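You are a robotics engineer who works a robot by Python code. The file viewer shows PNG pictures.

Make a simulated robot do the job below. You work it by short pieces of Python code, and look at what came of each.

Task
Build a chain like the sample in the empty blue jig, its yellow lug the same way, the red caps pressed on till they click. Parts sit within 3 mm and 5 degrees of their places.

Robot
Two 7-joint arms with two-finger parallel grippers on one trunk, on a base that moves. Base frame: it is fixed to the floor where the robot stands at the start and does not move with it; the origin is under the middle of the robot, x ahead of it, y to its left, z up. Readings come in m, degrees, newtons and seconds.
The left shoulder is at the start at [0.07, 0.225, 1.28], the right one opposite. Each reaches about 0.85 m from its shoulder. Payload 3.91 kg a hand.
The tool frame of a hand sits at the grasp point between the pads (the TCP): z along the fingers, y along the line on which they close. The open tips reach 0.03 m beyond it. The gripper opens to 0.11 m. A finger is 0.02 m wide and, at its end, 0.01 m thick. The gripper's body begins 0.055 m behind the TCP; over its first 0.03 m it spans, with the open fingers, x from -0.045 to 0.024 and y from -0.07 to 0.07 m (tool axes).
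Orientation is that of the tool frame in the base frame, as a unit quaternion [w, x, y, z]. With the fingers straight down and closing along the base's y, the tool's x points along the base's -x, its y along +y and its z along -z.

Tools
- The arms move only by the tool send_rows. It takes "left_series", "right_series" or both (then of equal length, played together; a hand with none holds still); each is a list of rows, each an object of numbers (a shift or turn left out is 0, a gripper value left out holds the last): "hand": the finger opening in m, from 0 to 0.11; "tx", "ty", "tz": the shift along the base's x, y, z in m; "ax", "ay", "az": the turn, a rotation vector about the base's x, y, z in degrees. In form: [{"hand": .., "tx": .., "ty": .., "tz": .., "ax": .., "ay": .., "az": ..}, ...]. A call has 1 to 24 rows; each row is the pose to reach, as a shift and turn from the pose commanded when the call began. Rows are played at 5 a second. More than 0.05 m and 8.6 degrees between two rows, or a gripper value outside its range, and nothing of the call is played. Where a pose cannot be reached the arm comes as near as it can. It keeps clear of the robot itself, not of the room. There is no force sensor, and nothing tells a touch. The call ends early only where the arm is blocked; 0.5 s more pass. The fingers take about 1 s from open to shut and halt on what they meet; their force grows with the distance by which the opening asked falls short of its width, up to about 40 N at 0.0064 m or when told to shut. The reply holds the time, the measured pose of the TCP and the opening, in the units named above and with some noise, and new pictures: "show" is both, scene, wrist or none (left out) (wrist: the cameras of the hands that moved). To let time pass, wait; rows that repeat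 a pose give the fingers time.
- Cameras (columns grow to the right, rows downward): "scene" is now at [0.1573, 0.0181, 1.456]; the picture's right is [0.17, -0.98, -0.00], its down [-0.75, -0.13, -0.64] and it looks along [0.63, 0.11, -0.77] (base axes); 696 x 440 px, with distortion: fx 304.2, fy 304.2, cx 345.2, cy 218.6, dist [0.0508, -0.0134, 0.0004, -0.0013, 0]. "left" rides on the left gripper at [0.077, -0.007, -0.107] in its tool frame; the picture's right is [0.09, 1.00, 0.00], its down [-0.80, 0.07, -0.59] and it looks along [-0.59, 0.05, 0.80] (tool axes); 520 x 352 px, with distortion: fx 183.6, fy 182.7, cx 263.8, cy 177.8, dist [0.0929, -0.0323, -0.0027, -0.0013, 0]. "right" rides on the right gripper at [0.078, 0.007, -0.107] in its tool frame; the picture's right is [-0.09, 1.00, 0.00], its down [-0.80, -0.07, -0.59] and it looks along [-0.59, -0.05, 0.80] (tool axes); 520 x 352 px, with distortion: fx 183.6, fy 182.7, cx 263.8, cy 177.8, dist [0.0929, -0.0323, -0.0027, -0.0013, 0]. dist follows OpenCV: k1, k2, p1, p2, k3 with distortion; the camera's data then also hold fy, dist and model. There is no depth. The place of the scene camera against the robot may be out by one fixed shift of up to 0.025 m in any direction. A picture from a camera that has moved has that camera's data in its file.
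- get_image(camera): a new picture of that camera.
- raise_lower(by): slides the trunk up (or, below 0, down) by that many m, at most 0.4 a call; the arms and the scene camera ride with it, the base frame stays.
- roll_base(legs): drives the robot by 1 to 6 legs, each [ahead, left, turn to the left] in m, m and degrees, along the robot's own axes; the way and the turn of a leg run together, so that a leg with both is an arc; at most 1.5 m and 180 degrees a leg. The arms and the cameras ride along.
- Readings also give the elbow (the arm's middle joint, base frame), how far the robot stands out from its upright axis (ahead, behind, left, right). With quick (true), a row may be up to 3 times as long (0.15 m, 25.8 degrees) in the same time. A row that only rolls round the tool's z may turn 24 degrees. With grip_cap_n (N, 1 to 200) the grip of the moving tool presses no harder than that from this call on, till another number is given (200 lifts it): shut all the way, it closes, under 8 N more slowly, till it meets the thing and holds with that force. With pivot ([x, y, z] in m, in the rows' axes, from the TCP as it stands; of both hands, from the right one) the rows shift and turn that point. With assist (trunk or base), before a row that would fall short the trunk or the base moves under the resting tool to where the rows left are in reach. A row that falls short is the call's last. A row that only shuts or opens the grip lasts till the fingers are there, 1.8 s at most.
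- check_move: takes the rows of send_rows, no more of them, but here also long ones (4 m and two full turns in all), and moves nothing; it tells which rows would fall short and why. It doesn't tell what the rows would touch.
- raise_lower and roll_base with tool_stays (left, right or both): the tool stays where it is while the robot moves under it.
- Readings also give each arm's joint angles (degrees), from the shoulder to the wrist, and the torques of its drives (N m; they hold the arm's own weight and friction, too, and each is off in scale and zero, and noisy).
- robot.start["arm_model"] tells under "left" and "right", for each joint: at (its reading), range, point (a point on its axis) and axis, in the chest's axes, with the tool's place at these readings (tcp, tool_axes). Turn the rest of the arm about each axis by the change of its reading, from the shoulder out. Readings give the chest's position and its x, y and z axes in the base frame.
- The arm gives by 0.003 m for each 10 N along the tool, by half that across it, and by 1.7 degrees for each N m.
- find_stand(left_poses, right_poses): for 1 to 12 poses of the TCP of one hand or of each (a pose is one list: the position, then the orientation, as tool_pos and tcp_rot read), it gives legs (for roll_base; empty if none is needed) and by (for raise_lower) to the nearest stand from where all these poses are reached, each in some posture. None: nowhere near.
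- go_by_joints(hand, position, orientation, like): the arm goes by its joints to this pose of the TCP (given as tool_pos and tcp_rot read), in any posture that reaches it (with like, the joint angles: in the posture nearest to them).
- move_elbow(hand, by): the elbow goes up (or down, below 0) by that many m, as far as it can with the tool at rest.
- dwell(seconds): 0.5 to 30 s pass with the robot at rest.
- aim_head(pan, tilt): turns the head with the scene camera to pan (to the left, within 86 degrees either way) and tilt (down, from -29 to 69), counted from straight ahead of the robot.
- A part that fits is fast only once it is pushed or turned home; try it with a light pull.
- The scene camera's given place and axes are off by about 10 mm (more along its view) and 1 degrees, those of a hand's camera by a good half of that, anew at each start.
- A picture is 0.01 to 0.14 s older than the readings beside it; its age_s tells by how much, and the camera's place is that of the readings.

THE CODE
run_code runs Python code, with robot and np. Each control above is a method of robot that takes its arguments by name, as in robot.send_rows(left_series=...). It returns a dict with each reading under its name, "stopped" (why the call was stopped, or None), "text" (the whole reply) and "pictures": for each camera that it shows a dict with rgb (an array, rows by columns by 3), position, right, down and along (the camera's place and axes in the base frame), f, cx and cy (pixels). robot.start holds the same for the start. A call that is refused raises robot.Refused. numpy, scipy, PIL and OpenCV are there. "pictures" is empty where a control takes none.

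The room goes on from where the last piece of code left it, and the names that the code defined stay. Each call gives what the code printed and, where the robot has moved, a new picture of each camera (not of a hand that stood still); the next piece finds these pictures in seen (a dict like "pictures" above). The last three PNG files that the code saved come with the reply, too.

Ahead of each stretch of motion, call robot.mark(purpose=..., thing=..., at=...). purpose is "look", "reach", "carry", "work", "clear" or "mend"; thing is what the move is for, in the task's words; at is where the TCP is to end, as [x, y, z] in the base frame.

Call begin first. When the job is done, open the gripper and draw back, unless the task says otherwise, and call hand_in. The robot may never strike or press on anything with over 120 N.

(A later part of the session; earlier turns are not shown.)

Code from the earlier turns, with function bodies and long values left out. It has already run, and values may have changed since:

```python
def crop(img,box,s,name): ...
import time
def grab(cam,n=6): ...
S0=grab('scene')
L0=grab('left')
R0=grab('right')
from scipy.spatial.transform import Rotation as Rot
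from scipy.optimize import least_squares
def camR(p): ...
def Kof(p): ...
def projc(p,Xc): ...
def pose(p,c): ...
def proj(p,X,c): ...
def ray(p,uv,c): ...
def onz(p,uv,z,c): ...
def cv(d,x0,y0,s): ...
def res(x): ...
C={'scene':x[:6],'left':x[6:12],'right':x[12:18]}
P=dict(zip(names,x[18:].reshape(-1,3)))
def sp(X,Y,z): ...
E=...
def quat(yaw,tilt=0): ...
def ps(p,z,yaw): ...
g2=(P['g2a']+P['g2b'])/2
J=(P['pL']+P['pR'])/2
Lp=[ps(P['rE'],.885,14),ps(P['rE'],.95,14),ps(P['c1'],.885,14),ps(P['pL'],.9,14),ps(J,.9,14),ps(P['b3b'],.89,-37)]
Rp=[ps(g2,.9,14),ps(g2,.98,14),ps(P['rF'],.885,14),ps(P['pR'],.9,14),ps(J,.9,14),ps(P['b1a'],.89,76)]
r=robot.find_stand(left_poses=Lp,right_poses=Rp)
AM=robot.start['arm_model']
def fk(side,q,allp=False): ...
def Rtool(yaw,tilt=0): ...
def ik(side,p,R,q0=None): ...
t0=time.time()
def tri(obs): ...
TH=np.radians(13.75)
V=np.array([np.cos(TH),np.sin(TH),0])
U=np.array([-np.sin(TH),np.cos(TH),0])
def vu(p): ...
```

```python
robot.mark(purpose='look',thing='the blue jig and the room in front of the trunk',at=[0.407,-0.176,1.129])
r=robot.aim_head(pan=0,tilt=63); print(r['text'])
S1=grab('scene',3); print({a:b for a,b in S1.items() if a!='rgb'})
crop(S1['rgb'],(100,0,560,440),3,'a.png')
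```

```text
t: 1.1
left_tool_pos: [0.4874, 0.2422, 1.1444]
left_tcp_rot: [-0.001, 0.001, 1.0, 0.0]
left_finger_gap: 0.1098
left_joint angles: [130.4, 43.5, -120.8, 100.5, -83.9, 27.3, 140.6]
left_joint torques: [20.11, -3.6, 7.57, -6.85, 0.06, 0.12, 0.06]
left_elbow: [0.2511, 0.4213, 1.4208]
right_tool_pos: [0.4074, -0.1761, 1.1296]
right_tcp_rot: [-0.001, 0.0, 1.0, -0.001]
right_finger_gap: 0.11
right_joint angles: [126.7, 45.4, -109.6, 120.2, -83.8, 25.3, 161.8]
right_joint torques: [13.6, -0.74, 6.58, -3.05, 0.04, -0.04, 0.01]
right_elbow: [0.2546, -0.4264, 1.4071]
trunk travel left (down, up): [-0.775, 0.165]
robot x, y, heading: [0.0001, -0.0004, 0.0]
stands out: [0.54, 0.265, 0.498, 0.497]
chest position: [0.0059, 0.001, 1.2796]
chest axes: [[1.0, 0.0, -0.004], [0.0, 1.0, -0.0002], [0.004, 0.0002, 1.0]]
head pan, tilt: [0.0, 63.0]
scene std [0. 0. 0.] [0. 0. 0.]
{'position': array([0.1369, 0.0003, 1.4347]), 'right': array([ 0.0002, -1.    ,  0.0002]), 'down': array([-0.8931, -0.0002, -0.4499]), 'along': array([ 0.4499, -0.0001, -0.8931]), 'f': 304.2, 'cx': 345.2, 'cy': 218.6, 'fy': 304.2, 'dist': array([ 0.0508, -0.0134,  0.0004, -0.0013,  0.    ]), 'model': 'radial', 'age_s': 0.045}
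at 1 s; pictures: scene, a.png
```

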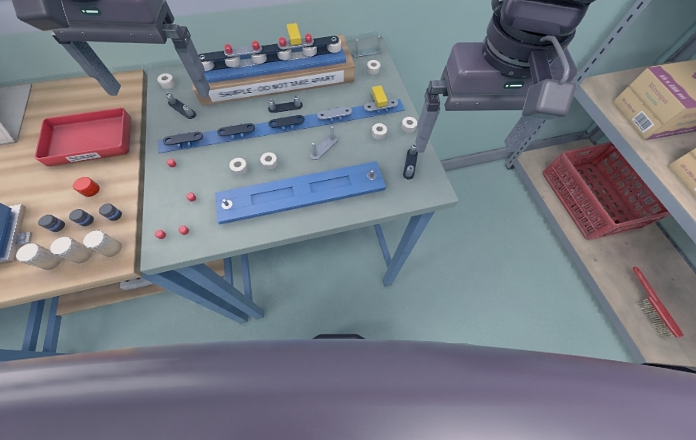

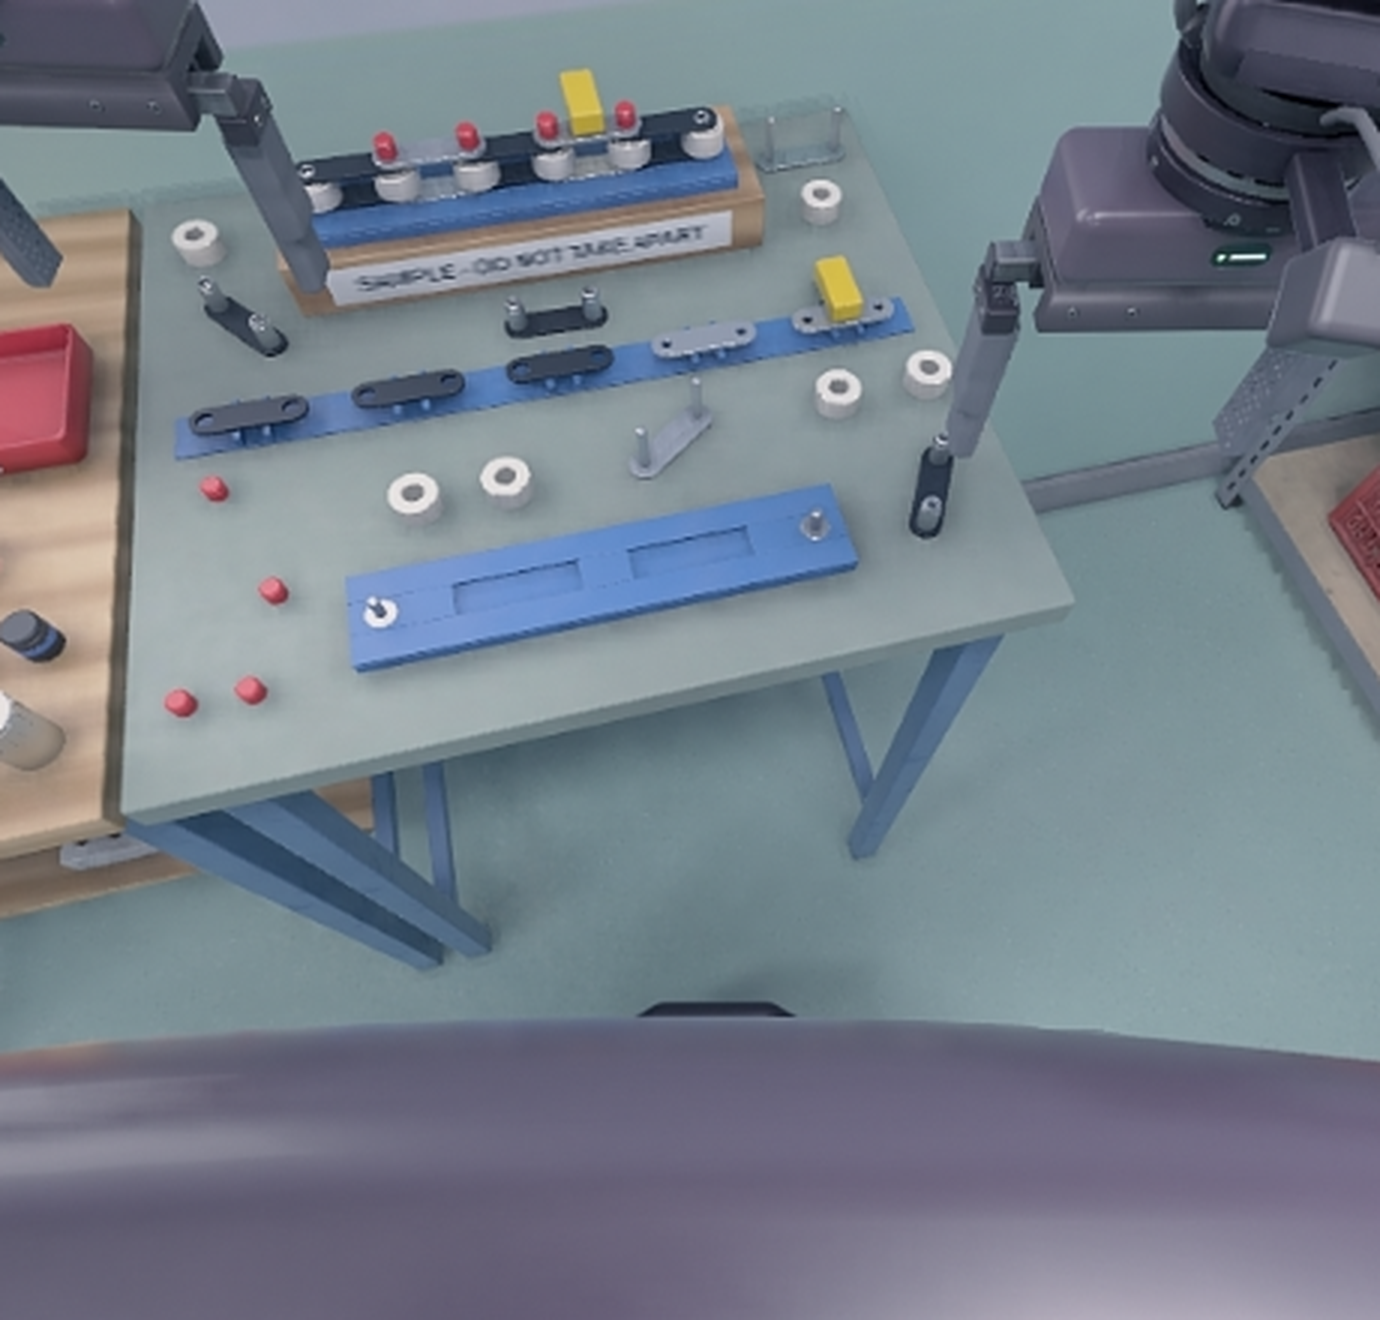

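```python
_A={s:(np.array(AM[s]['axis'])/np.linalg.norm(AM[s]['axis'],axis=1)[:,None],np.array(AM[s]['point']),np.array(AM[s]['at']),np.array(AM[s]['tcp']),np.array(AM[s]['tool_axes']).T,np.array(AM[s]['range'])) for s in AM}
def fkj(side,q):
    ax,pt,at,tcp,A0,rg=_A[side]; Rs=Rot.from_rotvec(ax*np.radians(q-at)[:,None]).as_matrix()
    R=np.eye(3); t=np.zeros(3); ps_=[]; as_=[]
    for i in range(7):
        ps_.append(R@pt[i]+t); as_.append(R@ax[i]); t=t+R@(pt[i]-Rs[i]@pt[i]); R=R@Rs[i]
    T=R@tcp+t; ps_=np.array(ps_); as_=np.array(as_)
    return T,R@A0,np.r_[np.cross(as_,T-ps_).T,as_.T],ps_
def ik(side,p,R,q0=None,margin=2):
    rg=_A[side][5]; lo,hi=rg[:,0]+margin,rg[:,1]-margin
    q=np.clip(np.array(_A[side][2] if q0 is None else q0,float),lo,hi); W=np.array([1,1,1,.2,.2,.2])
    for it in range(80):
        T,A,Jm,_=fkj(side,q); e=np.r_[p-T,Rot.from_matrix(R@A.T).as_rotvec()]*W; Jm=Jm*W[:,None]
        if np.linalg.norm(e)<2e-4: break
        act=np.ones(7,bool)
        for k in range(4):
            Ja=Jm*act; dq=np.degrees(Ja.T@np.linalg.solve(Ja@Ja.T+2e-4*np.eye(6),e))
            bad=((q<=lo)&(dq<0))|((q>=hi)&(dq>0))
            if not bad.any(): break
            act&=~bad
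        q=np.clip(q+dq*min(1,15/(abs(dq).max()+1e-9)),lo,hi)
    return q,np.linalg.norm(e)*1000
for yaw,q7 in ((0,160),(90,70),(180,-20)):
  for dz in (-0.48,-0.38,-0.30):
    print('yaw',yaw,'dz',dz)
    for x_ in (0.26,0.29,0.32,0.35,0.38):
        s=''
        for y_ in (0.1,0.06,0,-0.06,-0.125):
            q0=np.array([95,35,-115,110,-70,0,q7]); q,e=ik('right',np.array([x_,y_,dz]),Rtool(yaw),q0); s+=' %5.0f'%e
        print('  ',x_,s,q.round())
print('far')
for tilt in (0,10,20,30):
  for dz in (-0.48,-0.38,-0.28,-0.2):
    s=''
    for x_ in (0.64,0.66,0.68,0.70,0.72,0.74,0.76):
        q,e=ik('right',np.array([x_,-0.26,dz]),Rtool(0,tilt),[90,20,-120,50,-65,20,125]); s+=' %5.0f'%e
    print(tilt,dz,s)
print(Rtool(0,20))
```

```text
yaw 0 dz -0.48
   0.26      9     9     5     0     0 [  76.   33. -126.  118.  -55.  -29.  170.]
   0.29      0     1     0     0     0 [  78.   32. -125.  114.  -55.  -25.  167.]
   0.32      0     0     0     0     0 [  79.   32. -123.  110.  -55.  -21.  164.]
   0.35      0     0     0     0     0 [  80.   31. -123.  105.  -55.  -18.  161.]
   0.38      0     0     0     0     0 [  80.   29. -122.  100.  -55.  -14.  159.]
yaw 0 dz -0.38
   0.26     54    53    46    33    15 [ 63.  47. -92. 131. -82. -27. 170.]
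   0.29     44    43    37    25     8 [ 68.  44. -94. 126. -82. -24. 170.]
   0.32     33    32    27    16     0 [ 73.  41. -97. 122. -81. -20. 170.]
   0.35     21    21    16     6     0 [  91.   36. -116.  118.  -67.  -11.  170.]
   0.38      8     8     4     0     0 [  92.   34. -116.  112.  -66.   -8.  166.]
yaw 0 dz -0.3
   0.26     81    80    72    58    36 [ 79.  54. -91. 140. -82.  -9. 170.]
   0.29     69    68    61    48    28 [ 84.  49. -94. 135. -82.  -6. 170.]
   0.32     55    55    49    37    18 [ 87.  46. -96. 129. -82.  -5. 170.]
   0.35     42    42    36    25     8 [ 90.  42. -98. 124. -82.  -3. 170.]
   0.38     28    28    23    13     0 [  98.   38. -107.  119.  -76.    0.  170.]
yaw 90 dz -0.48
   0.26      0     0     0     0     0 [  76.   32. -126.  118.  -55.  -29.   80.]
   0.29      0     0     0     0     0 [  78.   32. -125.  114.  -55.  -25.   77.]
   0.32      0     0     0     0     0 [  79.   32. -123.  110.  -55.  -21.   74.]
   0.35      0     0     0     0     0 [  80.   31. -123.  105.  -55.  -18.   71.]
   0.38      0     0     0     0     0 [  80.   29. -122.  100.  -55.  -14.   69.]
yaw 90 dz -0.38
   0.26      0     0     0     0     0 [  89.   36. -118.  133.  -68.  -20.   93.]
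   0.29      0     0     0     0     0 [  90.   37. -118.  128.  -68.  -17.   89.]
   0.32      0     0     0     0     0 [  91.   36. -117.  123.  -67.  -14.   84.]
   0.35      0     0     0     0     0 [  91.   36. -116.  118.  -67.  -11.   80.]
   0.38      0     0     0     0     0 [  92.   34. -116.  113.  -66.   -8.   76.]
yaw 90 dz -0.3
   0.26      0     0     0     0     0 [ 100.   38. -109.  142.  -76.   -5.  102.]
   0.29      0     0     0     0     0 [ 100.   39. -109.  137.  -75.   -4.   96.]
   0.32      0     0     0     0     0 [ 100.   39. -109.  131.  -75.   -2.   90.]
   0.35      0     0     0     0     0 [ 101.   39. -110.  125.  -75.   -0.   85.]
   0.38      0     0     0     0     0 [ 101.   37. -110.  119.  -74.    1.   81.]
yaw 180 dz -0.48
   0.26      0     0     0     0     0 [  76.   32. -126.  118.  -55.  -29.  -10.]
   0.29      0     0     0     0     0 [  78.   32. -125.  114.  -55.  -25.  -13.]
   0.32      0     0     0     0     0 [  79.   32. -123.  110.  -55.  -21.  -16.]
   0.35      0     0     0     0     0 [  80.   31. -123.  105.  -55.  -18.  -19.]
   0.38      0     0     0     0     0 [  80.   29. -122.  100.  -55.  -14.  -21.]
yaw 180 dz -0.38
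   0.26      0     0     0     0     0 [  89.   36. -118.  133.  -68.  -20.    3.]
   0.29      0     0     0     0     0 [  90.   37. -118.  128.  -68.  -17.   -2.]
   0.32      0     0     0     0     0 [  91.   36. -117.  123.  -67.  -14.   -6.]
   0.35      0     0     0     0     0 [  91.   36. -116.  118.  -67.  -11.  -10.]
   0.38      0     0     0     0     0 [  92.   34. -116.  112.  -66.   -8.  -14.]
yaw 180 dz -0.3
   0.26      0     0     0     0     0 [ 100.   38. -109.  142.  -76.   -5.   12.]
   0.29      0     0     0     0     0 [ 100.   39. -109.  137.  -75.   -4.    6.]
   0.32      0     0     0     0     0 [ 100.   39. -109.  131.  -75.   -2.    0.]
   0.35      0     0     0     0     0 [ 101.   39. -110.  125.  -75.   -0.   -5.]
   0.38      0     0     0     0     0 [ 101.   37. -110.  119.  -74.    1.   -9.]
far
0 -0.48      4    20    34    48    62    77    92
0 -0.38      0     0    14    28    41    55    69
0 -0.28      0     0     5    21    35    49    63
0 -0.2      0     0    10    25    38    52    66
10 -0.48      0     0     4    20    34    49    64
10 -0.38      0     0     0     0    11    26    41
10 -0.28      0     0     0     0     1    16    31
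10 -0.2      0     0     0     0     3    18    32
20 -0.48      0     0     0     0    36    25    40
20 -0.38      0     0     0     0     0     0    13
20 -0.28      0     0     0     0     0     0     0
20 -0.2      0     0     0     0     0     0     0
30 -0.48      0     0     0     0     0     3    22
30 -0.38      0     0     0     0     0     0     0
30 -0.28      0     0     0     0     0     0     0
30 -0.2      0     0     0     0     0     0     0
[[-0.9397  0.      0.342 ]
 [ 0.      1.      0.    ]
 [-0.342   0.     -0.9397]]
at 1 s; pictures: none, as the robot has not moved
```

```python
for n,uv in dict(post=(507,168),shelf_floor=(637,360),skirt=(446,171),skirt2=(500,163)).items(): print(n,vu(onz(S1,uv,0,C['scene'])[0]))
print('post top tri',[vu(onz(S1,(640,5),z,C['scene'])[0]) for z in (0.9,1.0,1.1)])
print('shelf edge',[vu(onz(S1,(690,205),z,C['scene'])[0]) for z in (0.5,0.6,0.7,0.8)])
print('shelf corner',[vu(onz(S1,(579,70),z,C['scene'])[0]) for z in (0.5,0.6,0.7,0.8)])
for p,z in (((0.265,-0.125),-0.38),((0.265,0.063),-0.38),((0.28,-0.257),-0.38),((0.39,-0.29),-0.38),((0.46,-0.24),-0.3)):
    q,e=ik('right',np.array([p[0],p[1],z]),Rtool(180),[95,35,-115,110,-70,0,-20]); print(p,q.round(),fkj('right',q)[3][3])
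tgt=0.225*V-0.04*U; print(tgt)
```

```text
post [ 0.8919 -1.1845  0.    ]
shelf_floor [-0.1212 -1.252   0.    ]
skirt [ 0.9547 -0.8467  0.    ]
skirt2 [ 0.9326 -1.1621  0.    ]
post top tri [array([ 0.8301, -1.0666,  0.9   ]), array([ 0.6998, -0.873 ,  1.    ]), array([ 0.5694, -0.6794,  1.1   ])]
shelf edge [array([ 0.3451, -1.3049,  0.5   ]), array([ 0.3232, -1.1691,  0.6   ]), array([ 0.3013, -1.0333,  0.7   ]), array([ 0.2794, -0.8975,  0.8   ])]
shelf corner [array([ 1.0202, -1.3113,  0.5   ]), array([ 0.9255, -1.1748,  0.6   ]), array([ 0.8309, -1.0383,  0.7   ]), array([ 0.7362, -0.9018,  0.8   ])]
(0.265, -0.125) [  89.   36. -118.  132.  -68.  -19.    2.] [ 0.3174 -0.3879 -0.013 ]
(0.265, 0.063) [  85.   -3. -109.  107.  -73.  -10.   19.] [ 0.362  -0.1929 -0.0328]
(0.28, -0.257) [  96.   70. -127.  133.  -65.  -19.  -31.] [ 0.1841 -0.5012  0.001 ]
(0.39, -0.29) [  98.   62. -124.  113.  -64.   -6.  -42.] [ 0.2207 -0.4822  0.0115]
(0.46, -0.24) [ 104.   49. -116.  104.  -73.    6.  -36.] [ 0.2708 -0.4397  0.0451]
[0.2281 0.0146 0.    ]
at 1 s; pictures: none, as the robot has not moved
```

```python
robot.mark(purpose='reach',thing='the far grey pin link (stand square to the table)',at=[0.665,-0.06,1.129])
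r=robot.roll_base(legs=[[0.2287,-0.0128,13.75]]); print(r['text']); last=r
S2=grab('scene',4); L2=grab('left',4); R2=grab('right',4)
crop(S2['rgb'],(130,40,540,350),4,'a.png'); crop(L2['rgb'],(0,0,520,260),3,'b.png'); crop(R2['rgb'],(100,0,520,260),4,'c.png')
```

```text
t: 3.7
left_tool_pos: [0.642, 0.3673, 1.1431]
left_tcp_rot: [-0.002, -0.122, 0.993, 0.0]
left_finger_gap: 0.1098
left_joint angles: [130.3, 43.5, -120.9, 100.5, -83.8, 27.3, 140.7]
left_joint torques: [21.54, -3.35, 8.11, -6.43, -0.1, 0.06, 0.14]
left_elbow: [0.3652, 0.4822, 1.422]
right_tool_pos: [0.6657, -0.0578, 1.129]
right_tcp_rot: [-0.001, -0.122, 0.993, 0.0]
right_finger_gap: 0.11
right_joint angles: [126.6, 45.4, -109.7, 120.2, -83.8, 25.2, 161.7]
right_joint torques: [14.31, 0.05, 7.07, -2.76, -0.1, 0.01, 0.05]
right_elbow: [0.5753, -0.3402, 1.4106]
trunk travel left (down, up): [-0.775, 0.165]
robot x, y, heading: [0.2251, 0.0143, 13.9]
stands out: [0.542, 0.265, 0.498, 0.497]
chest position: [0.2327, 0.0167, 1.2805]
chest axes: [[0.9702, 0.2423, -0.0051], [-0.2423, 0.9702, -0.0002], [0.0049, 0.0015, 1.0]]
head pan, tilt: [0.0, 63.0]
scene std [0. 0. 0.] [0. 0. 0.]
left std [0. 0. 0.] [0. 0. 0.]
right std [0. 0. 0.] [0. 0. 0.]
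at 4 s; pictures: scene, right, left, a.png, b.png, c.png
```

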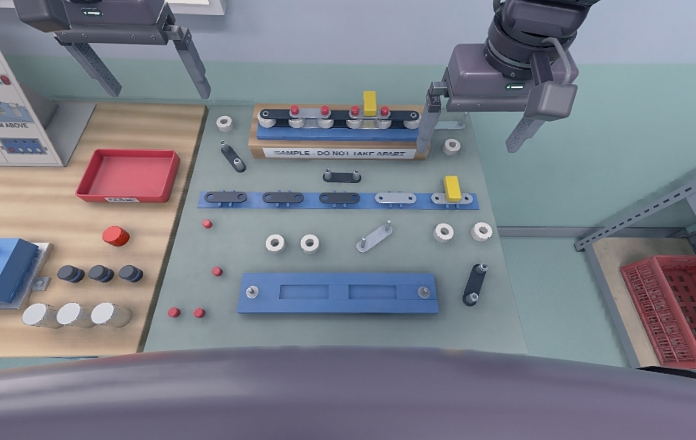

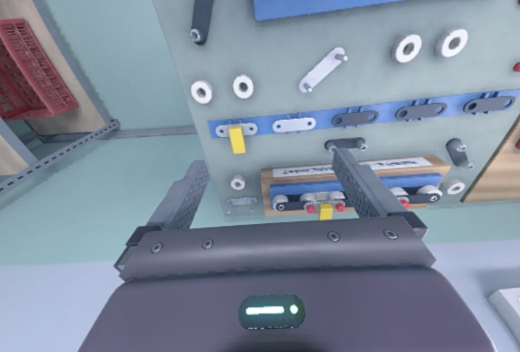

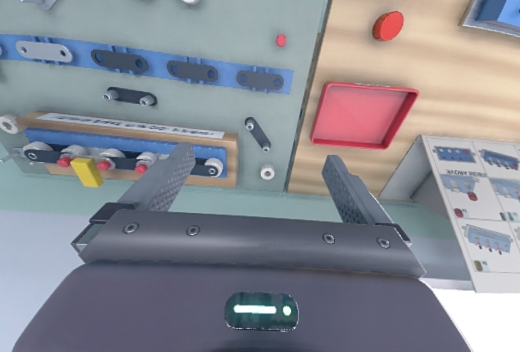

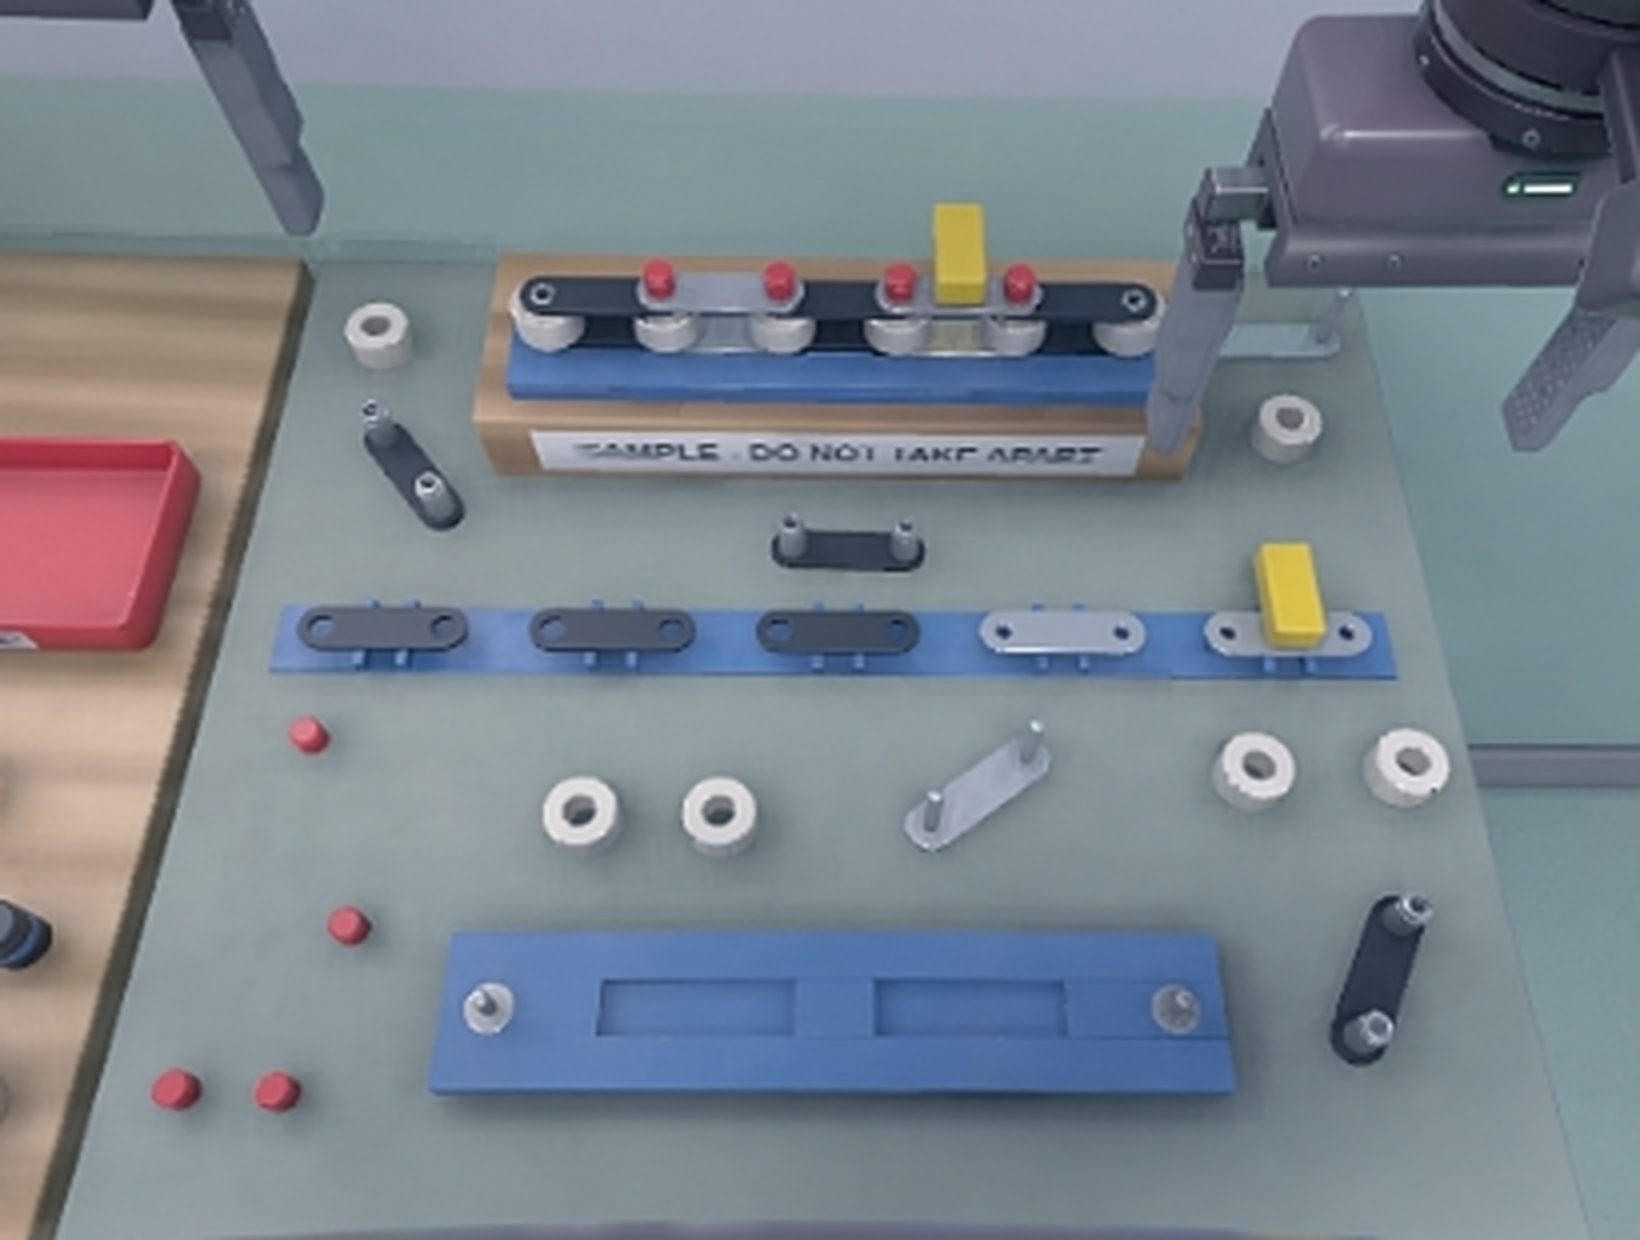

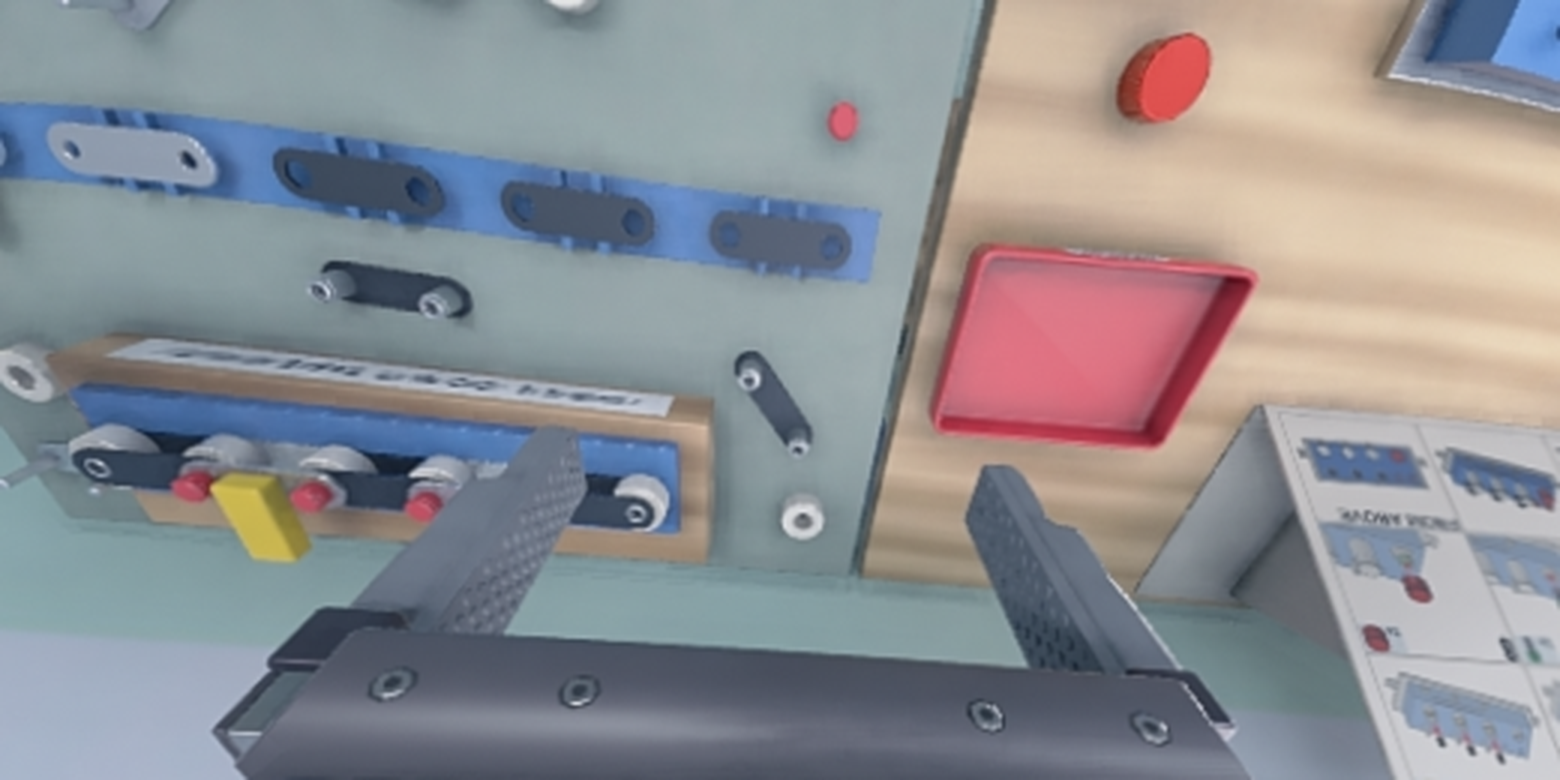

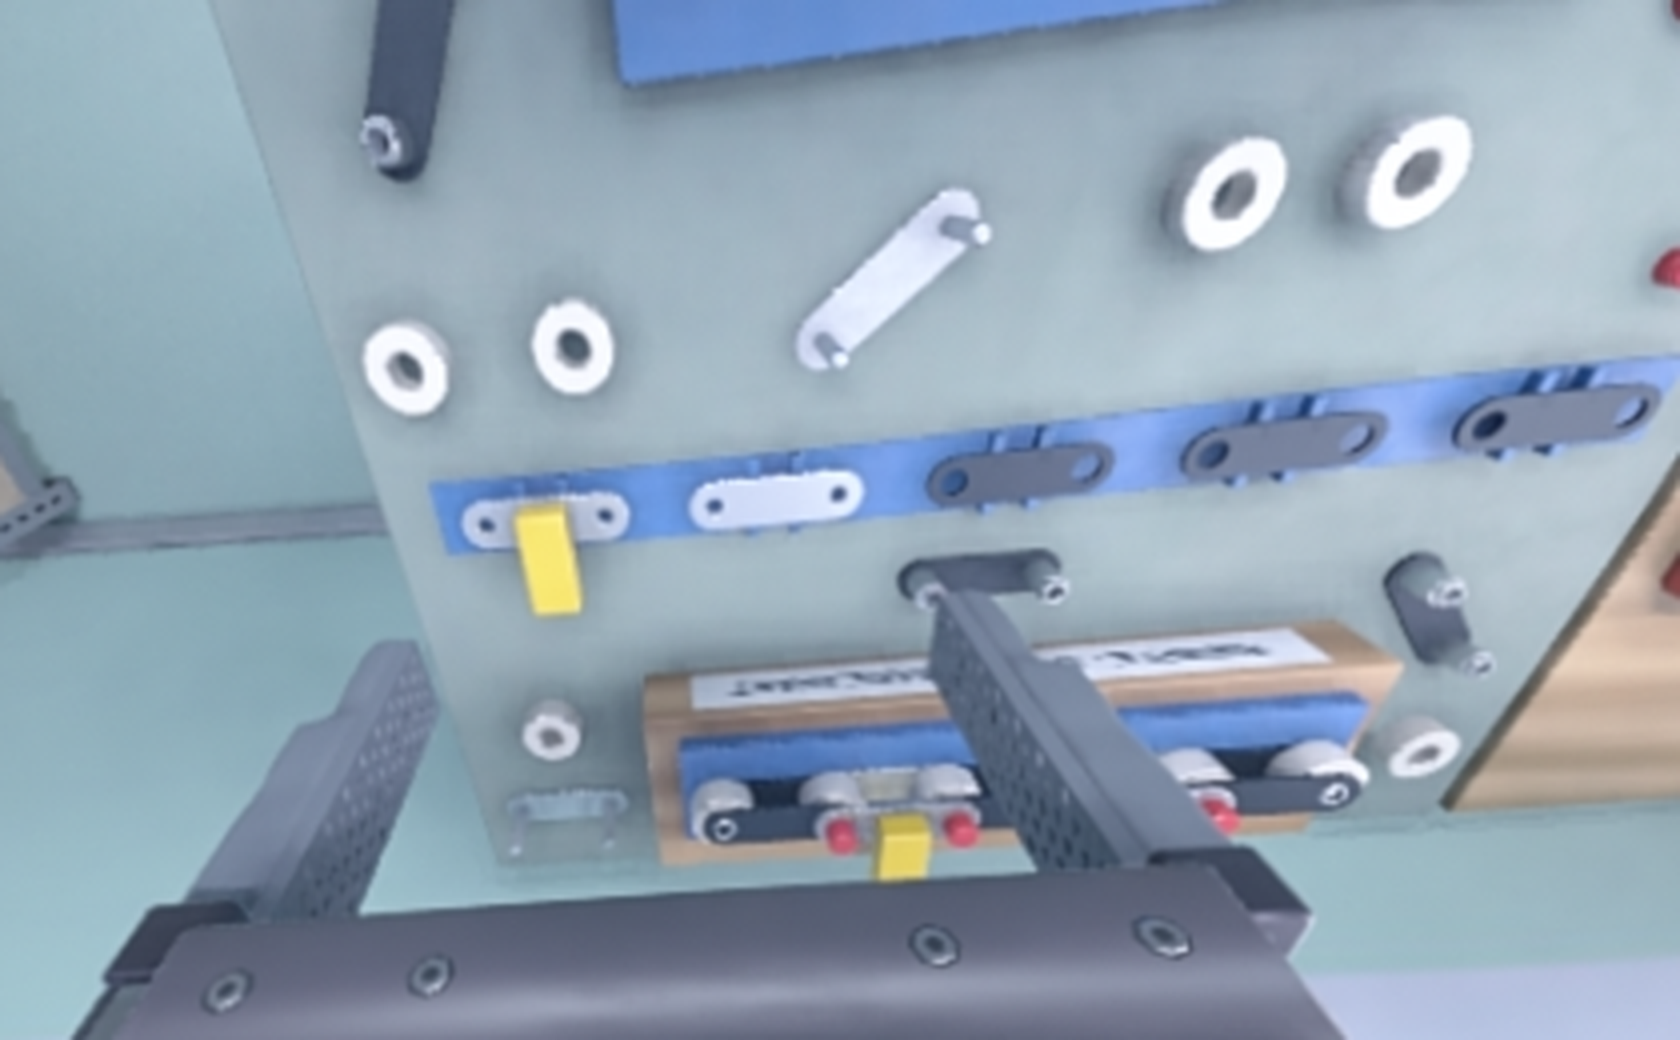

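```python
RW=np.stack([V,U,[0,0,1]],1)   # table frame -> base
def qR(q): return Rot.from_quat([q[1],q[2],q[3],q[0]]).as_matrix()
for rd,pl,pr in ((robot.start,L0,R0),(last,L2,R2),(last,seen['left'],seen['right'])):
    for s,p in (('left',pl),('right',pr)):
        R=qR(rd[s+'_tcp_rot']); t=np.array(rd[s+'_tool_pos'])
        print(s,rd[s+'_tool_pos'],rd[s+'_tcp_rot'],R.T@(p['position']-t),Rot.from_matrix(R.T@camR(p)).as_rotvec(degrees=True),p['position'],p['along'])
for i in range(3):
    p=robot.get_image(camera='right')['pictures']['right']; print(repr(p['position']),p['along'],p['age_s'],np.abs(p['rgb'].astype(float)-R2['rgb']).mean())
print(robot.check_move(right_series=[dict(tx=0.0)])['text'])
import os; print(os.listdir('.'), os.cpu_count())
```

```text
left [0.487, 0.2422, 1.1441] [0.0, 0.001, 1.0, 0.0] [ 0.0774 -0.0067 -0.107 ] [-29.4345 -26.8743  81.7194] [0.4096 0.2357 1.2511] [ 0.5913  0.0526 -0.8047]
right [0.407, -0.1761, 1.1291] [-0.001, 0.0, 1.0, 0.0] [ 0.0775  0.0066 -0.1066] [-27.6145 -30.1961  91.5829] [ 0.3297 -0.1695  1.2359] [ 0.5909 -0.0532 -0.805 ]
left [0.642, 0.3673, 1.1431] [-0.002, -0.122, 0.993, 0.0] [ 0.0781 -0.0058 -0.1059] [-29.2867 -26.904   81.8358] [0.5681 0.3428 1.2493] [ 0.557   0.1922 -0.808 ]
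right [0.6657, -0.0578, 1.129] [-0.001, -0.122, 0.993, 0.0] [ 0.0772  0.0079 -0.1057] [-27.3686 -30.0807  91.5614] [ 0.5891 -0.0688  1.2349] [ 0.5833  0.09   -0.8073]
left [0.642, 0.3673, 1.1431] [-0.002, -0.122, 0.993, 0.0] [ 0.0781 -0.0058 -0.1059] [-29.2867 -26.904   81.8358] [0.5681 0.3428 1.2493] [ 0.557   0.1922 -0.808 ]
right [0.6657, -0.0578, 1.129] [-0.001, -0.122, 0.993, 0.0] [ 0.0772  0.0079 -0.1057] [-27.3686 -30.0807  91.5614] [ 0.5891 -0.0688  1.2349] [ 0.5833  0.09   -0.8073]
array([ 0.5891, -0.0688,  1.2349]) [ 0.5833  0.09   -0.8073] 0.03 14.832464670745921
array([ 0.5891, -0.0688,  1.2349]) [ 0.5833  0.09   -0.8073] 0.03 12.05246030011655
array([ 0.5891, -0.0688,  1.2349]) [ 0.5833  0.09   -0.8073] 0.03 8.822064393939394
every row is in reach
['now.json', '.link', '.new', 'a.png', '.mark', 'c.png', '.shown', 'printed.txt', 'pics', 'b.png'] 2
at 4 s; pictures: scene
```

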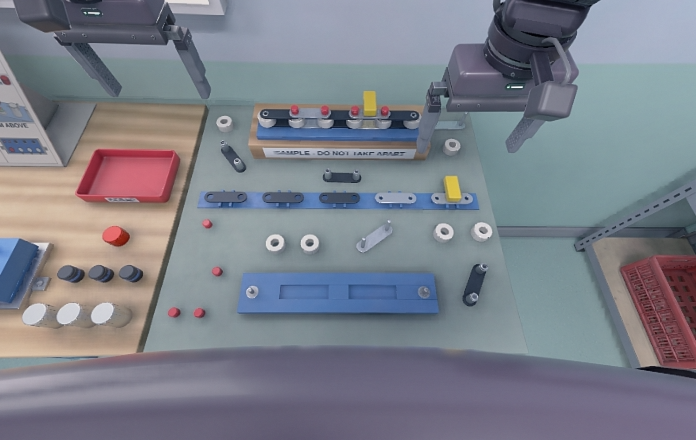

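```python
src=r'''
import numpy as np, cv2
from scipy.spatial.transform import Rotation as Rot
from scipy.ndimage import map_coordinates
from PIL import Image, ImageDraw
PR={}; PRI={}; OBJ={}; VIEWS={}
def par(n,v,s,m=None): PR[n]=float(v); PRI[n]=(float(v if m is None else m),s)
def rv(r): return cv2.Rodrigues(np.array(r,float))[0]
def Rz(a): c,s=np.cos(a),np.sin(a); return np.array([[c,-s,0],[s,c,0],[0,0,1.]])
def six(pre,g): return np.array([g[pre+str(i)] for i in range(6)])
MOUNT={}
def toolpose(v,g=PR):
    d=six('v.'+v['id']+'.',g); R=rv(d[3:])@v['Rt']; t=v['tt']+d[:3]
    if v.get('pre'):
        Q=Rz(g['odo2']); R=Q@R; t=Q@(t-[.5,0,0])+[.5+g['odo0'],g['odo1'],0]
    return R,t
def campose(v,g=PR):
    R,t=toolpose(v,g); Rm,tm=MOUNT[v['cam']]; c=six('m.'+v['cam']+'.',g)
    return R@Rm@rv(c[3:]), t+R@(tm+Rm@c[:3])
def objpose(n,v,g=PR):
    o=OBJ[n]; d=six(n+'.',g); R=rv([d[3],d[4],0])@Rz(d[5]); t=d[:3].copy()
    if o.get('held'):
        Rt,tt=toolpose(v,g); Rt=Rt@np.diag([-1.,1,-1]); return Rt@R, tt+Rt@t
    t[2]+=sum(g[k]*w for k,w in o['base']); return R,t
def arc(cx,cy,z,r,a0=0,a1=360,n=24):
    a=np.radians(a0+(a1-a0)*(np.arange(n)+.5)/n); c,s=np.cos(a),np.sin(a)
    return np.stack([cx+r*c,cy+r*s,z+0*a],1),np.stack([-s,c,0*a],1)
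def seg(a,b,n=10):
    a=np.array(a,float); b=np.array(b,float); f=(np.arange(n)+.5)/n
    return a+f[:,None]*(b-a),np.tile((b-a)/np.linalg.norm(b-a),(n,1))
def sil(cx,cy,r,z0,z1,e,n=6):
    d=np.hypot(e[0]-cx,e[1]-cy); a=np.arctan2(e[1]-cy,e[0]-cx); b=np.arccos(min(r/max(d,1e-6),1))
    return [seg((cx+r*np.cos(k),cy+r*np.sin(k),z0),(cx+r*np.cos(k),cy+r*np.sin(k),z1),n) for k in (a+b,a-b)]
def side(cx,cy,z,r,e,far,n=12,w=80):
    a=np.degrees(np.arctan2(e[1]-cy,e[0]-cx))+(180 if far else 0); return arc(cx,cy,z,r,a-w,a+w,n)
def stad(h,r,z,e=None,far=None):
    L=[arc(0,h,z,r,0,180,12),arc(0,-h,z,r,180,360,12),seg((r,-h,z),(r,h,z),14),seg((-r,h,z),(-r,-h,z),14)]
    return np.concatenate([l[0] for l in L]),np.concatenate([l[1] for l in L])
def plate_edges(h,r,t,e):
    X,T=stad(h,r,t); N=np.stack([T[:,1],-T[:,0],0*T[:,0]],1); near=((e-X)*N).sum(1)>0
    X=X.copy(); X[near,2]=0
    return X,T
def hole(cx,cy,r,t,e,n=16):
    X,T=arc(cx,cy,t,r,n=n); return X,T
def rect(x0,x1,y0,y1,z,nx=6,ny=14): return [seg((x0,y0,z),(x0,y1,z),ny),seg((x1,y0,z),(x1,y1,z),ny),seg((x0,y0,z),(x1,y0,z),nx),seg((x0,y1,z),(x1,y1,z),nx)]
def curves(ty,g,e):
    h=g['pitch']/2
    if ty=='roller': return [arc(0,0,g['rH'],g['rRi'],n=20),arc(0,0,g['rH'],g['rR'],n=32)]
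    if ty=='cap': return [side(0,0,g['cH'],g['cR'],e,True),side(0,0,0,g['cR'],e,False)]+sil(0,0,g['cR'],0,g['cH'],e,3)
    if ty=='pin':
        L=[plate_edges(h,g['pR'],g['pT'],e)]
        for y in (h,-h): L+=sil(0,y,g['nR'],g['pT']+.003,g['nH']-.005,e,8)+[side(0,y,g['nH'],g['nRt'],e,True,4,50)]
        return L
    if ty=='bush':
        L=[plate_edges(h,g['pR'],g['pT'],e)]
        for y in (h,-h): L+=sil(0,y,g['bR'],g['pT']+.002,g['bH1']-.002,e,5)+[arc(0,y,g['bH'],g['bRi'],n=10),side(0,y,g['bH'],g['bRn'],e,True,6,70)]
        return L
    if ty in('iplate','oplate','lug'):
        r=g['iRh'] if ty=='iplate' else g['oRh']
        return [plate_edges(h,g['pR'],g['pT'],e),hole(0,h,r,g['pT'],e),hole(0,-h,r,g['pT'],e)]
    if ty=='jig':
        W,Lh=g['jW'],g['jL']
        L=[seg((W,-Lh,0 if e[0]<W else -g['jH']),(W,Lh,0 if e[0]<W else -g['jH']),40),seg((-W,-Lh,0),(-W,Lh,0),40),seg((-W,Lh,0),(W,Lh,0),12),seg((-W,-Lh,0),(W,-Lh,0),12)]
        for y in (2*h,-2*h): L+=rect(-g['kW'],g['kW'],y-g['kL'],y+g['kL'],0)
        for y in (5*h,-5*h): L+=[arc(0,y,g['wH'],g['wR'],n=24)]+sil(0,y,g['nR'],.004,g['jnH']-.004,e,4)
        return L
def solids(ty,g):
    h=g['pitch']/2   # (y0,y1,r,z0,z1) capsules, or ('b',x0,x1,y0,y1,z0,z1)
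    if ty=='roller': return [('r',g['rRi'],g['rR'],0,g['rH'])]
    if ty=='cap': return [(0,0,g['cR'],0,g['cH'])]
    pl=(-h,h,g['pR'],0,g['pT'])
    if ty=='pin': return [pl]+[(y,y,g['nR'],0,g['nH']) for y in (h,-h)]
    if ty=='bush': return [pl]+[(y,y,g['bR'],0,g['bH1']) for y in (h,-h)]+[(y,y,g['bRn'],0,g['bH']) for y in (h,-h)]
    if ty=='lug': return [pl,('b',-.011,.045,-.012,.012,0,.024)]
    if ty=='jig': return [(y,y,g['nR'],0,g['jnH']) for y in (5*h,-5*h)]
    return [pl]
def inside(S,X,m):
    o=np.zeros(X.shape[:-1],bool); x,y,z=X[...,0],X[...,1],X[...,2]
    for s in S:
        if s[0]=='b': o|=(x>s[1]-m)&(x<s[2]+m)&(y>s[3]-m)&(y<s[4]+m)&(z>s[5]-m)&(z<s[6]+m)
        elif s[0]=='r': r=np.hypot(x,y); o|=(r>s[1]-m)&(r<s[2]+m)&(z>s[3]-m)&(z<s[4]+m)
        else: o|=(np.hypot(x,y-np.clip(y,s[0],s[1]))<s[2]+m)&(z>s[3]-m)&(z<s[4]+m)
    return o
def pc(v,Xc):
    x=Xc[:,0]/Xc[:,2]; y=Xc[:,1]/Xc[:,2]; k1,k2,p1,p2,k3=v['dist']; r2=np.minimum(x*x+y*y,3.); d=1+k1*r2+k2*r2*r2
    return np.stack([v['f']*(x*d+2*p1*x*y+p2*(r2+2*x*x))+v['cx'],v['fy']*(y*d+p1*(r2+2*y*y)+2*p2*x*y)+v['cy']],1)
def pw(v,X,g=PR):
    R,t=campose(v,g); return pc(v,(np.atleast_2d(X)-t)@R)
def back(v,uv,z,g=PR):
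    R,t=campose(v,g); K=np.array([[v['f'],0,v['cx']],[0,v['fy'],v['cy']],[0,0,1.]])
    n=cv2.undistortPointsIter(np.array(uv,float).reshape(-1,1,2),K,np.array(v['dist']),None,None,(3,50,1e-9)).reshape(-1,2)
    d=np.c_[n,np.ones(len(n))]@R.T; return t+d*((z-t[2])/d[:,2])[:,None]
def model(n,v,g=PR,e=None):
    R,t=objpose(n,v,g); Rc,tc=campose(v,g)
    if e is None: e=R.T@(tc-t)
    L=curves(OBJ[n]['type'],g,e); X=np.concatenate([l[0] for l in L])@R.T+t; T=np.concatenate([l[1] for l in L])@R.T
    cid=np.concatenate([np.full(len(l[0]),i) for i,l in enumerate(L)])
    return X,T,Rc,tc,e,cid
def visible(n,v,X,tc,Rc):
    d=tc-X; d/=np.linalg.norm(d,axis=1)[:,None]
    Y=X[:,None]+d[:,None]*np.r_[np.arange(.0015,.03,.001),np.arange(.03,.12,.002)][None,:,None]; occ=np.zeros(len(X),bool)
    c=X.mean(0); rad=np.linalg.norm(X-c,axis=1).max()
    for m in v['objs']:
        R,t=objpose(m,v)
        if OBJ[m]['type']!='jig' and np.linalg.norm(t-c)>rad+.15: continue
        if m==n: occ|=inside(solids(OBJ[m]['type'],PR),(Y-t)@R,-.0003).any(1)
        else: occ|=inside(solids(OBJ[m]['type'],PR),(Y[:,2:]-t)@R,.0005).any(1)|inside(solids(OBJ[m]['type'],PR),(Y[:,:2]-t)@R,-.0003).any(1)
    if v['cam']!='scene':
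        R,t=toolpose(v); a=v['gap']/2; Z=X[:,None]+(tc-X)[:,None]*np.linspace(0.005,.95,150)[None,:,None]; Z=(Z-t)@R; Z[...,1]=abs(Z[...,1])
        occ|=inside([('b',-.011,.011,a+.0005,a+.011,0,.031),('b',-.014,.014,a+.0005,a+.019,-.06,.004),('b',-.05,.027,-1,.075,-.12,-.052)],Z,.0005).any(1)
    return ~occ
def edges(n,v,rng=2.0,thr=4.):
    X,T,Rc,tc,e,cid=model(n,v); Xc=(X-tc)@Rc; ok=Xc[:,2]>.03
    p=pc(v,Xc); q=pc(v,(X+T*1e-4-tc)@Rc)-p; sp=np.linalg.norm(q,axis=1); N=np.stack([q[:,1],-q[:,0]],1)/(sp[:,None]+1e-12)
    H,W=v['img'].shape[:2]; ok&=(p[:,0]>4)&(p[:,0]<W-5)&(p[:,1]>4)&(p[:,1]<H-5)&(np.hypot(Xc[:,0],Xc[:,1])<1.45*Xc[:,2])
    if ok.sum()<6: return None
    ok&=visible(n,v,X,tc,Rc)
    s=np.arange(-rng-.75,rng+.76,.25); Q=p[:,None]+N[:,None]*s[None,:,None]; Tn=np.stack([-N[:,1],N[:,0]],1)
    I=sum(np.stack([map_coordinates(v['img'][...,c],[Q[...,1]+k*Tn[:,1:2],Q[...,0]+k*Tn[:,0:1]],order=3,prefilter=False,mode='nearest') for c in range(3)],-1) for k in (-.6,0,.6))/3
    G=np.linalg.norm(I[:,4:]-I[:,:-4],axis=2)/np.sqrt(3); s2=s[2:-2]
    loc=(G[:,1:-1]>=G[:,:-2])&(G[:,1:-1]>=G[:,2:]); sc=G[:,1:-1]*loc*np.exp(-.5*(s2[1:-1]/(rng*.8))**2)
    j=sc.argmax(1)+1; i=np.arange(len(p)); a,b,c=G[i,j-1],G[i,j],G[i,j+1]
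    off=s2[j]+.25*np.clip(.5*(a-c)/np.minimum(a-2*b+c,-1e-9),-1,1); ok&=(sc.max(1)>0)&(b>thr)
    if ok.sum()<5: return None
    w=np.clip(b/20,.15,1)
    return dict(n=n,v=v,e=e,i=np.where(ok)[0],q=(p+N*off[:,None])[ok],N=N[ok],w=w[ok],cid=cid[ok])
def bres(b,g):
    if 'fn' in b: return b['fn'](g)
    X,T,Rc,tc,_,_=model(b['n'],b['v'],g,b['e']); return ((pc(b['v'],(X[b['i']]-tc)@Rc)-b['q'])*b['N']).sum(1)
class Spy(dict):
    def __init__(s,d): super().__init__(d); s.used=set()
    def __getitem__(s,k): s.used.add(k); return dict.__getitem__(s,k)
def solve(B,free,it=3,sig=.45,cs=.5):
    for b in B:
        if 'deps' not in b: sp=Spy(PR); bres(b,sp); b['deps']=sp.used
    ks=sorted({k for b in B for k in b['deps'] if free(k) and PRI[k][1]>0}); ix={k:i for i,k in enumerate(ks)}
    sg=np.array([PRI[k][1] for k in ks]); mu=np.array([PRI[k][0] for k in ks]); Js=None
    for t in range(it):
        x=np.array([PR[k] for k in ks]); H=np.diag(1/sg**2); gr=(x-mu)/sg**2; rs=[]
        new=Js is None
        if new: Js=[]
        for bi,b in enumerate(B):
            r=bres(b,PR); kk=[k for k in b['deps'] if k in ix]; rs.append(r)
            if new:
                Jb=np.zeros((len(r),len(kk)))
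                for j,k in enumerate(kk):
                    o=PR[k]; PR[k]=o+1e-5; Jb[:,j]=(bres(b,PR)-r)/1e-5; PR[k]=o
                Js.append(Jb)
            Jb=Js[bi]; w=b['w']/(1+(r/b.get('cs',cs))**2)/sig**2; ii=[ix[k] for k in kk]
            H[np.ix_(ii,ii)]+=Jb.T@(Jb*w[:,None]); gr[ii]+=Jb.T@(w*r)
        dx=-np.linalg.solve(H,gr)
        for k,d in zip(ks,dx): PR[k]+=d
    return dict(zip(ks,np.sqrt(np.diag(np.linalg.inv(H))))),np.median(abs(np.concatenate(rs)))
def fit(pairs,free,rngs=(3,2,1.5),extra=()):
    for r in rngs:
        B=[b for b in (edges(n,VIEWS[v],r) for v,n in pairs) if b]
        sd,med=solve(B+list(extra),free,it=5,cs=max(.4,r/3))
    return sd,med,B
def show(vid,box,s,name,objs=None,B=None,dots=True,gain=1):
    v=VIEWS[vid]; box=[int(round(a)) for a in box]; im=Image.fromarray(np.clip(v['rgb'].astype(float)*gain,0,255).astype(np.uint8)).crop(box); im=im.resize((im.width*s,im.height*s),Image.BICUBIC); d=ImageDraw.Draw(im)
    f=lambda p:((p[0]-box[0]+.5)*s,(p[1]-box[1]+.5)*s)
    for n in ((v['objs'] if objs is None else objs) if dots else []):
        X,T,Rc,tc,e,_=model(n,v); Xc=(X-tc)@Rc; ok=(Xc[:,2]>.03)&(np.hypot(Xc[:,0],Xc[:,1])<1.6*Xc[:,2])
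        if not ok.any(): continue
        ok&=visible(n,v,X,tc,Rc)
        for p in pc(v,Xc[ok]): x,y=f(p); d.ellipse([x-1.5,y-1.5,x+1.5,y+1.5],fill=(255,255,0) if OBJ[n].get('held') else (255,0,255))
    if name: im.save(name)
    return im
'''
open('vis.py','w').write(src); exec(src)
from scipy.ndimage import spline_filter
for s,p in (('left',L0),('right',R0)):
    R=qR(robot.start[s+'_tcp_rot']); t=np.array(robot.start[s+'_tool_pos'])
R0t=np.diag([-1.,1,-1])
def orth(M): a,_,b=np.linalg.svd(M); return a@b
# nominal mounts (tool frame)
def mount(sg):
    c,s_=np.cos(np.radians(5.1)),np.sin(np.radians(5.1))*sg
    al=np.array([-.5933*c,.5933*s_,.805]); ri=np.array([s_,c,0]); return orth(np.stack([ri,np.cross(al,ri),al],1)),np.array([.0775,-.0068*sg,-.1068])
MOUNT.update(left=mount(1),right=mount(-1),scene=(np.eye(3),np.zeros(3)))
for cam in MOUNT:
    for i in range(6): par('m.%s.%d'%(cam,i),C[cam][i],(.015 if cam=='scene' else (.004 if i<3 else .008)),0)
for i,s in enumerate((.004,.004,.005)): par('odo%d'%i,0,s)
LIVE=[]
def addview(id,cam,p,gap=.11,pre=False,held=None):
    Rc=RW.T@camR(p); tc=RW.T@p['position']; Rm,tm=MOUNT[cam]; Rt=Rc@Rm.T
    v=dict(id=id,cam=cam,Rt=Rt,tt=tc-Rt@tm,gap=gap,pre=pre,rgb=p['rgb'],objs=list(LIVE)+([held] if held else []),**{k:p[k] for k in ('f','fy','cx','cy','dist')})
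    v['img']=np.stack([spline_filter(p['rgb'][...,c].astype(np.float32),output=np.float32) for c in range(3)],-1)
    for i in range(6): par('v.%s.%d'%(id,i),0,.0003 if i<3 else .001)
    VIEWS[id]=v; return v
for k,(v,s) in dict(zt=(.85,.01),pitch=(.0626,.002),rH=(.018,.003),rR=(.0165,.002),rRi=(.007,.002),cH=(.013,.003),cR=(.008,.002),pR=(.0115,.002),pT=(.004,.001),nR=(.003,.001),nRt=(.002,.001),nH=(.044,.004),bR=(.006,.001),bH1=(.022,.002),bH=(.027,.003),bRi=(.0035,.001),bRn=(.005,.001),iRh=(.0058,.002),oRh=(.0037,.002),jW=(.0355,.003),jL=(.178,.004),jH=(.013,.003),kW=(.013,.002),kL=(.0445,.003),wH=(.0,.002),wR=(.0115,.002),jnH=(.02,.004),rackH=(.014,.005)).items(): par(k,v,s)
def addobj(n,ty,v,u,th=0,base=(('zt',1),),z=0,sz=0,sxy=.01,st=0,held=False,live=True,sth=.1):
    OBJ[n]=dict(type=ty,base=base,held=held)
    for i,(a,s) in enumerate(((v,sxy),(u,sxy),(z,sz),(0,st),(0,st),(th,0 if ty in('roller','cap') else sth))): par('%s.%d'%(n,i),a,s)
    if live and not held: LIVE.append(n)
def link(n,ty,a,b,**k):
    a,b=vu(P[a]),vu(P[b]); c=(a+b)/2; d=a-b; addobj(n,ty,c[0],c[1],np.arctan2(-d[0],d[1]),**k)
link('jig','jig','pL','pR',base=(('zt',1),('jH',1)))
for n in 'ABCDEF': addobj('r'+n,'roller',*vu(P['r'+n])[:2])
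for n in '1234': addobj('c'+n,'cap',*vu(P['c'+n])[:2])
for n in '12': link('g'+n,'pin','g'+n+'a','g'+n+'b')
link('b1','bush','b1a','b1b'); link('b2','bush','b2a','b2b'); link('b3','bush','b3b','b3a')
for n,ty in zip('12345',['iplate']*3+['oplate','lug']): link('p'+n,ty,'p'+n+'a','p'+n+'b',base=(('zt',1),('rackH',1)))
for id,cam,p,pre in (('S0','scene',S0,1),('L0','left',L0,1),('R0','right',R0,1),('S1','scene',S1,1),('S2','scene',S2,0),('L2','left',L2,0),('R2','right',R2,0)): addview(id,cam,p,pre=pre)
print(VIEWS['L0']['tt'],RW@VIEWS['L0']['tt'],RW@VIEWS['R0']['tt'],Rot.from_matrix(RW@VIEWS['R0']['Rt']@R0t).as_rotvec(degrees=True))
show('S2',(130,70,540,330),4,'a.png'); show('L2',(0,0,330,220),4,'b.png'); show('R2',(160,0,520,230),4,'c.png')
```

```text
[0.5308 0.1197 1.1443] [0.4871 0.2425 1.1443] [ 0.4072 -0.1764  1.1291] [-0.0014  0.001  -0.0405]
at 4 s; pictures: a.png, b.png, c.png
```

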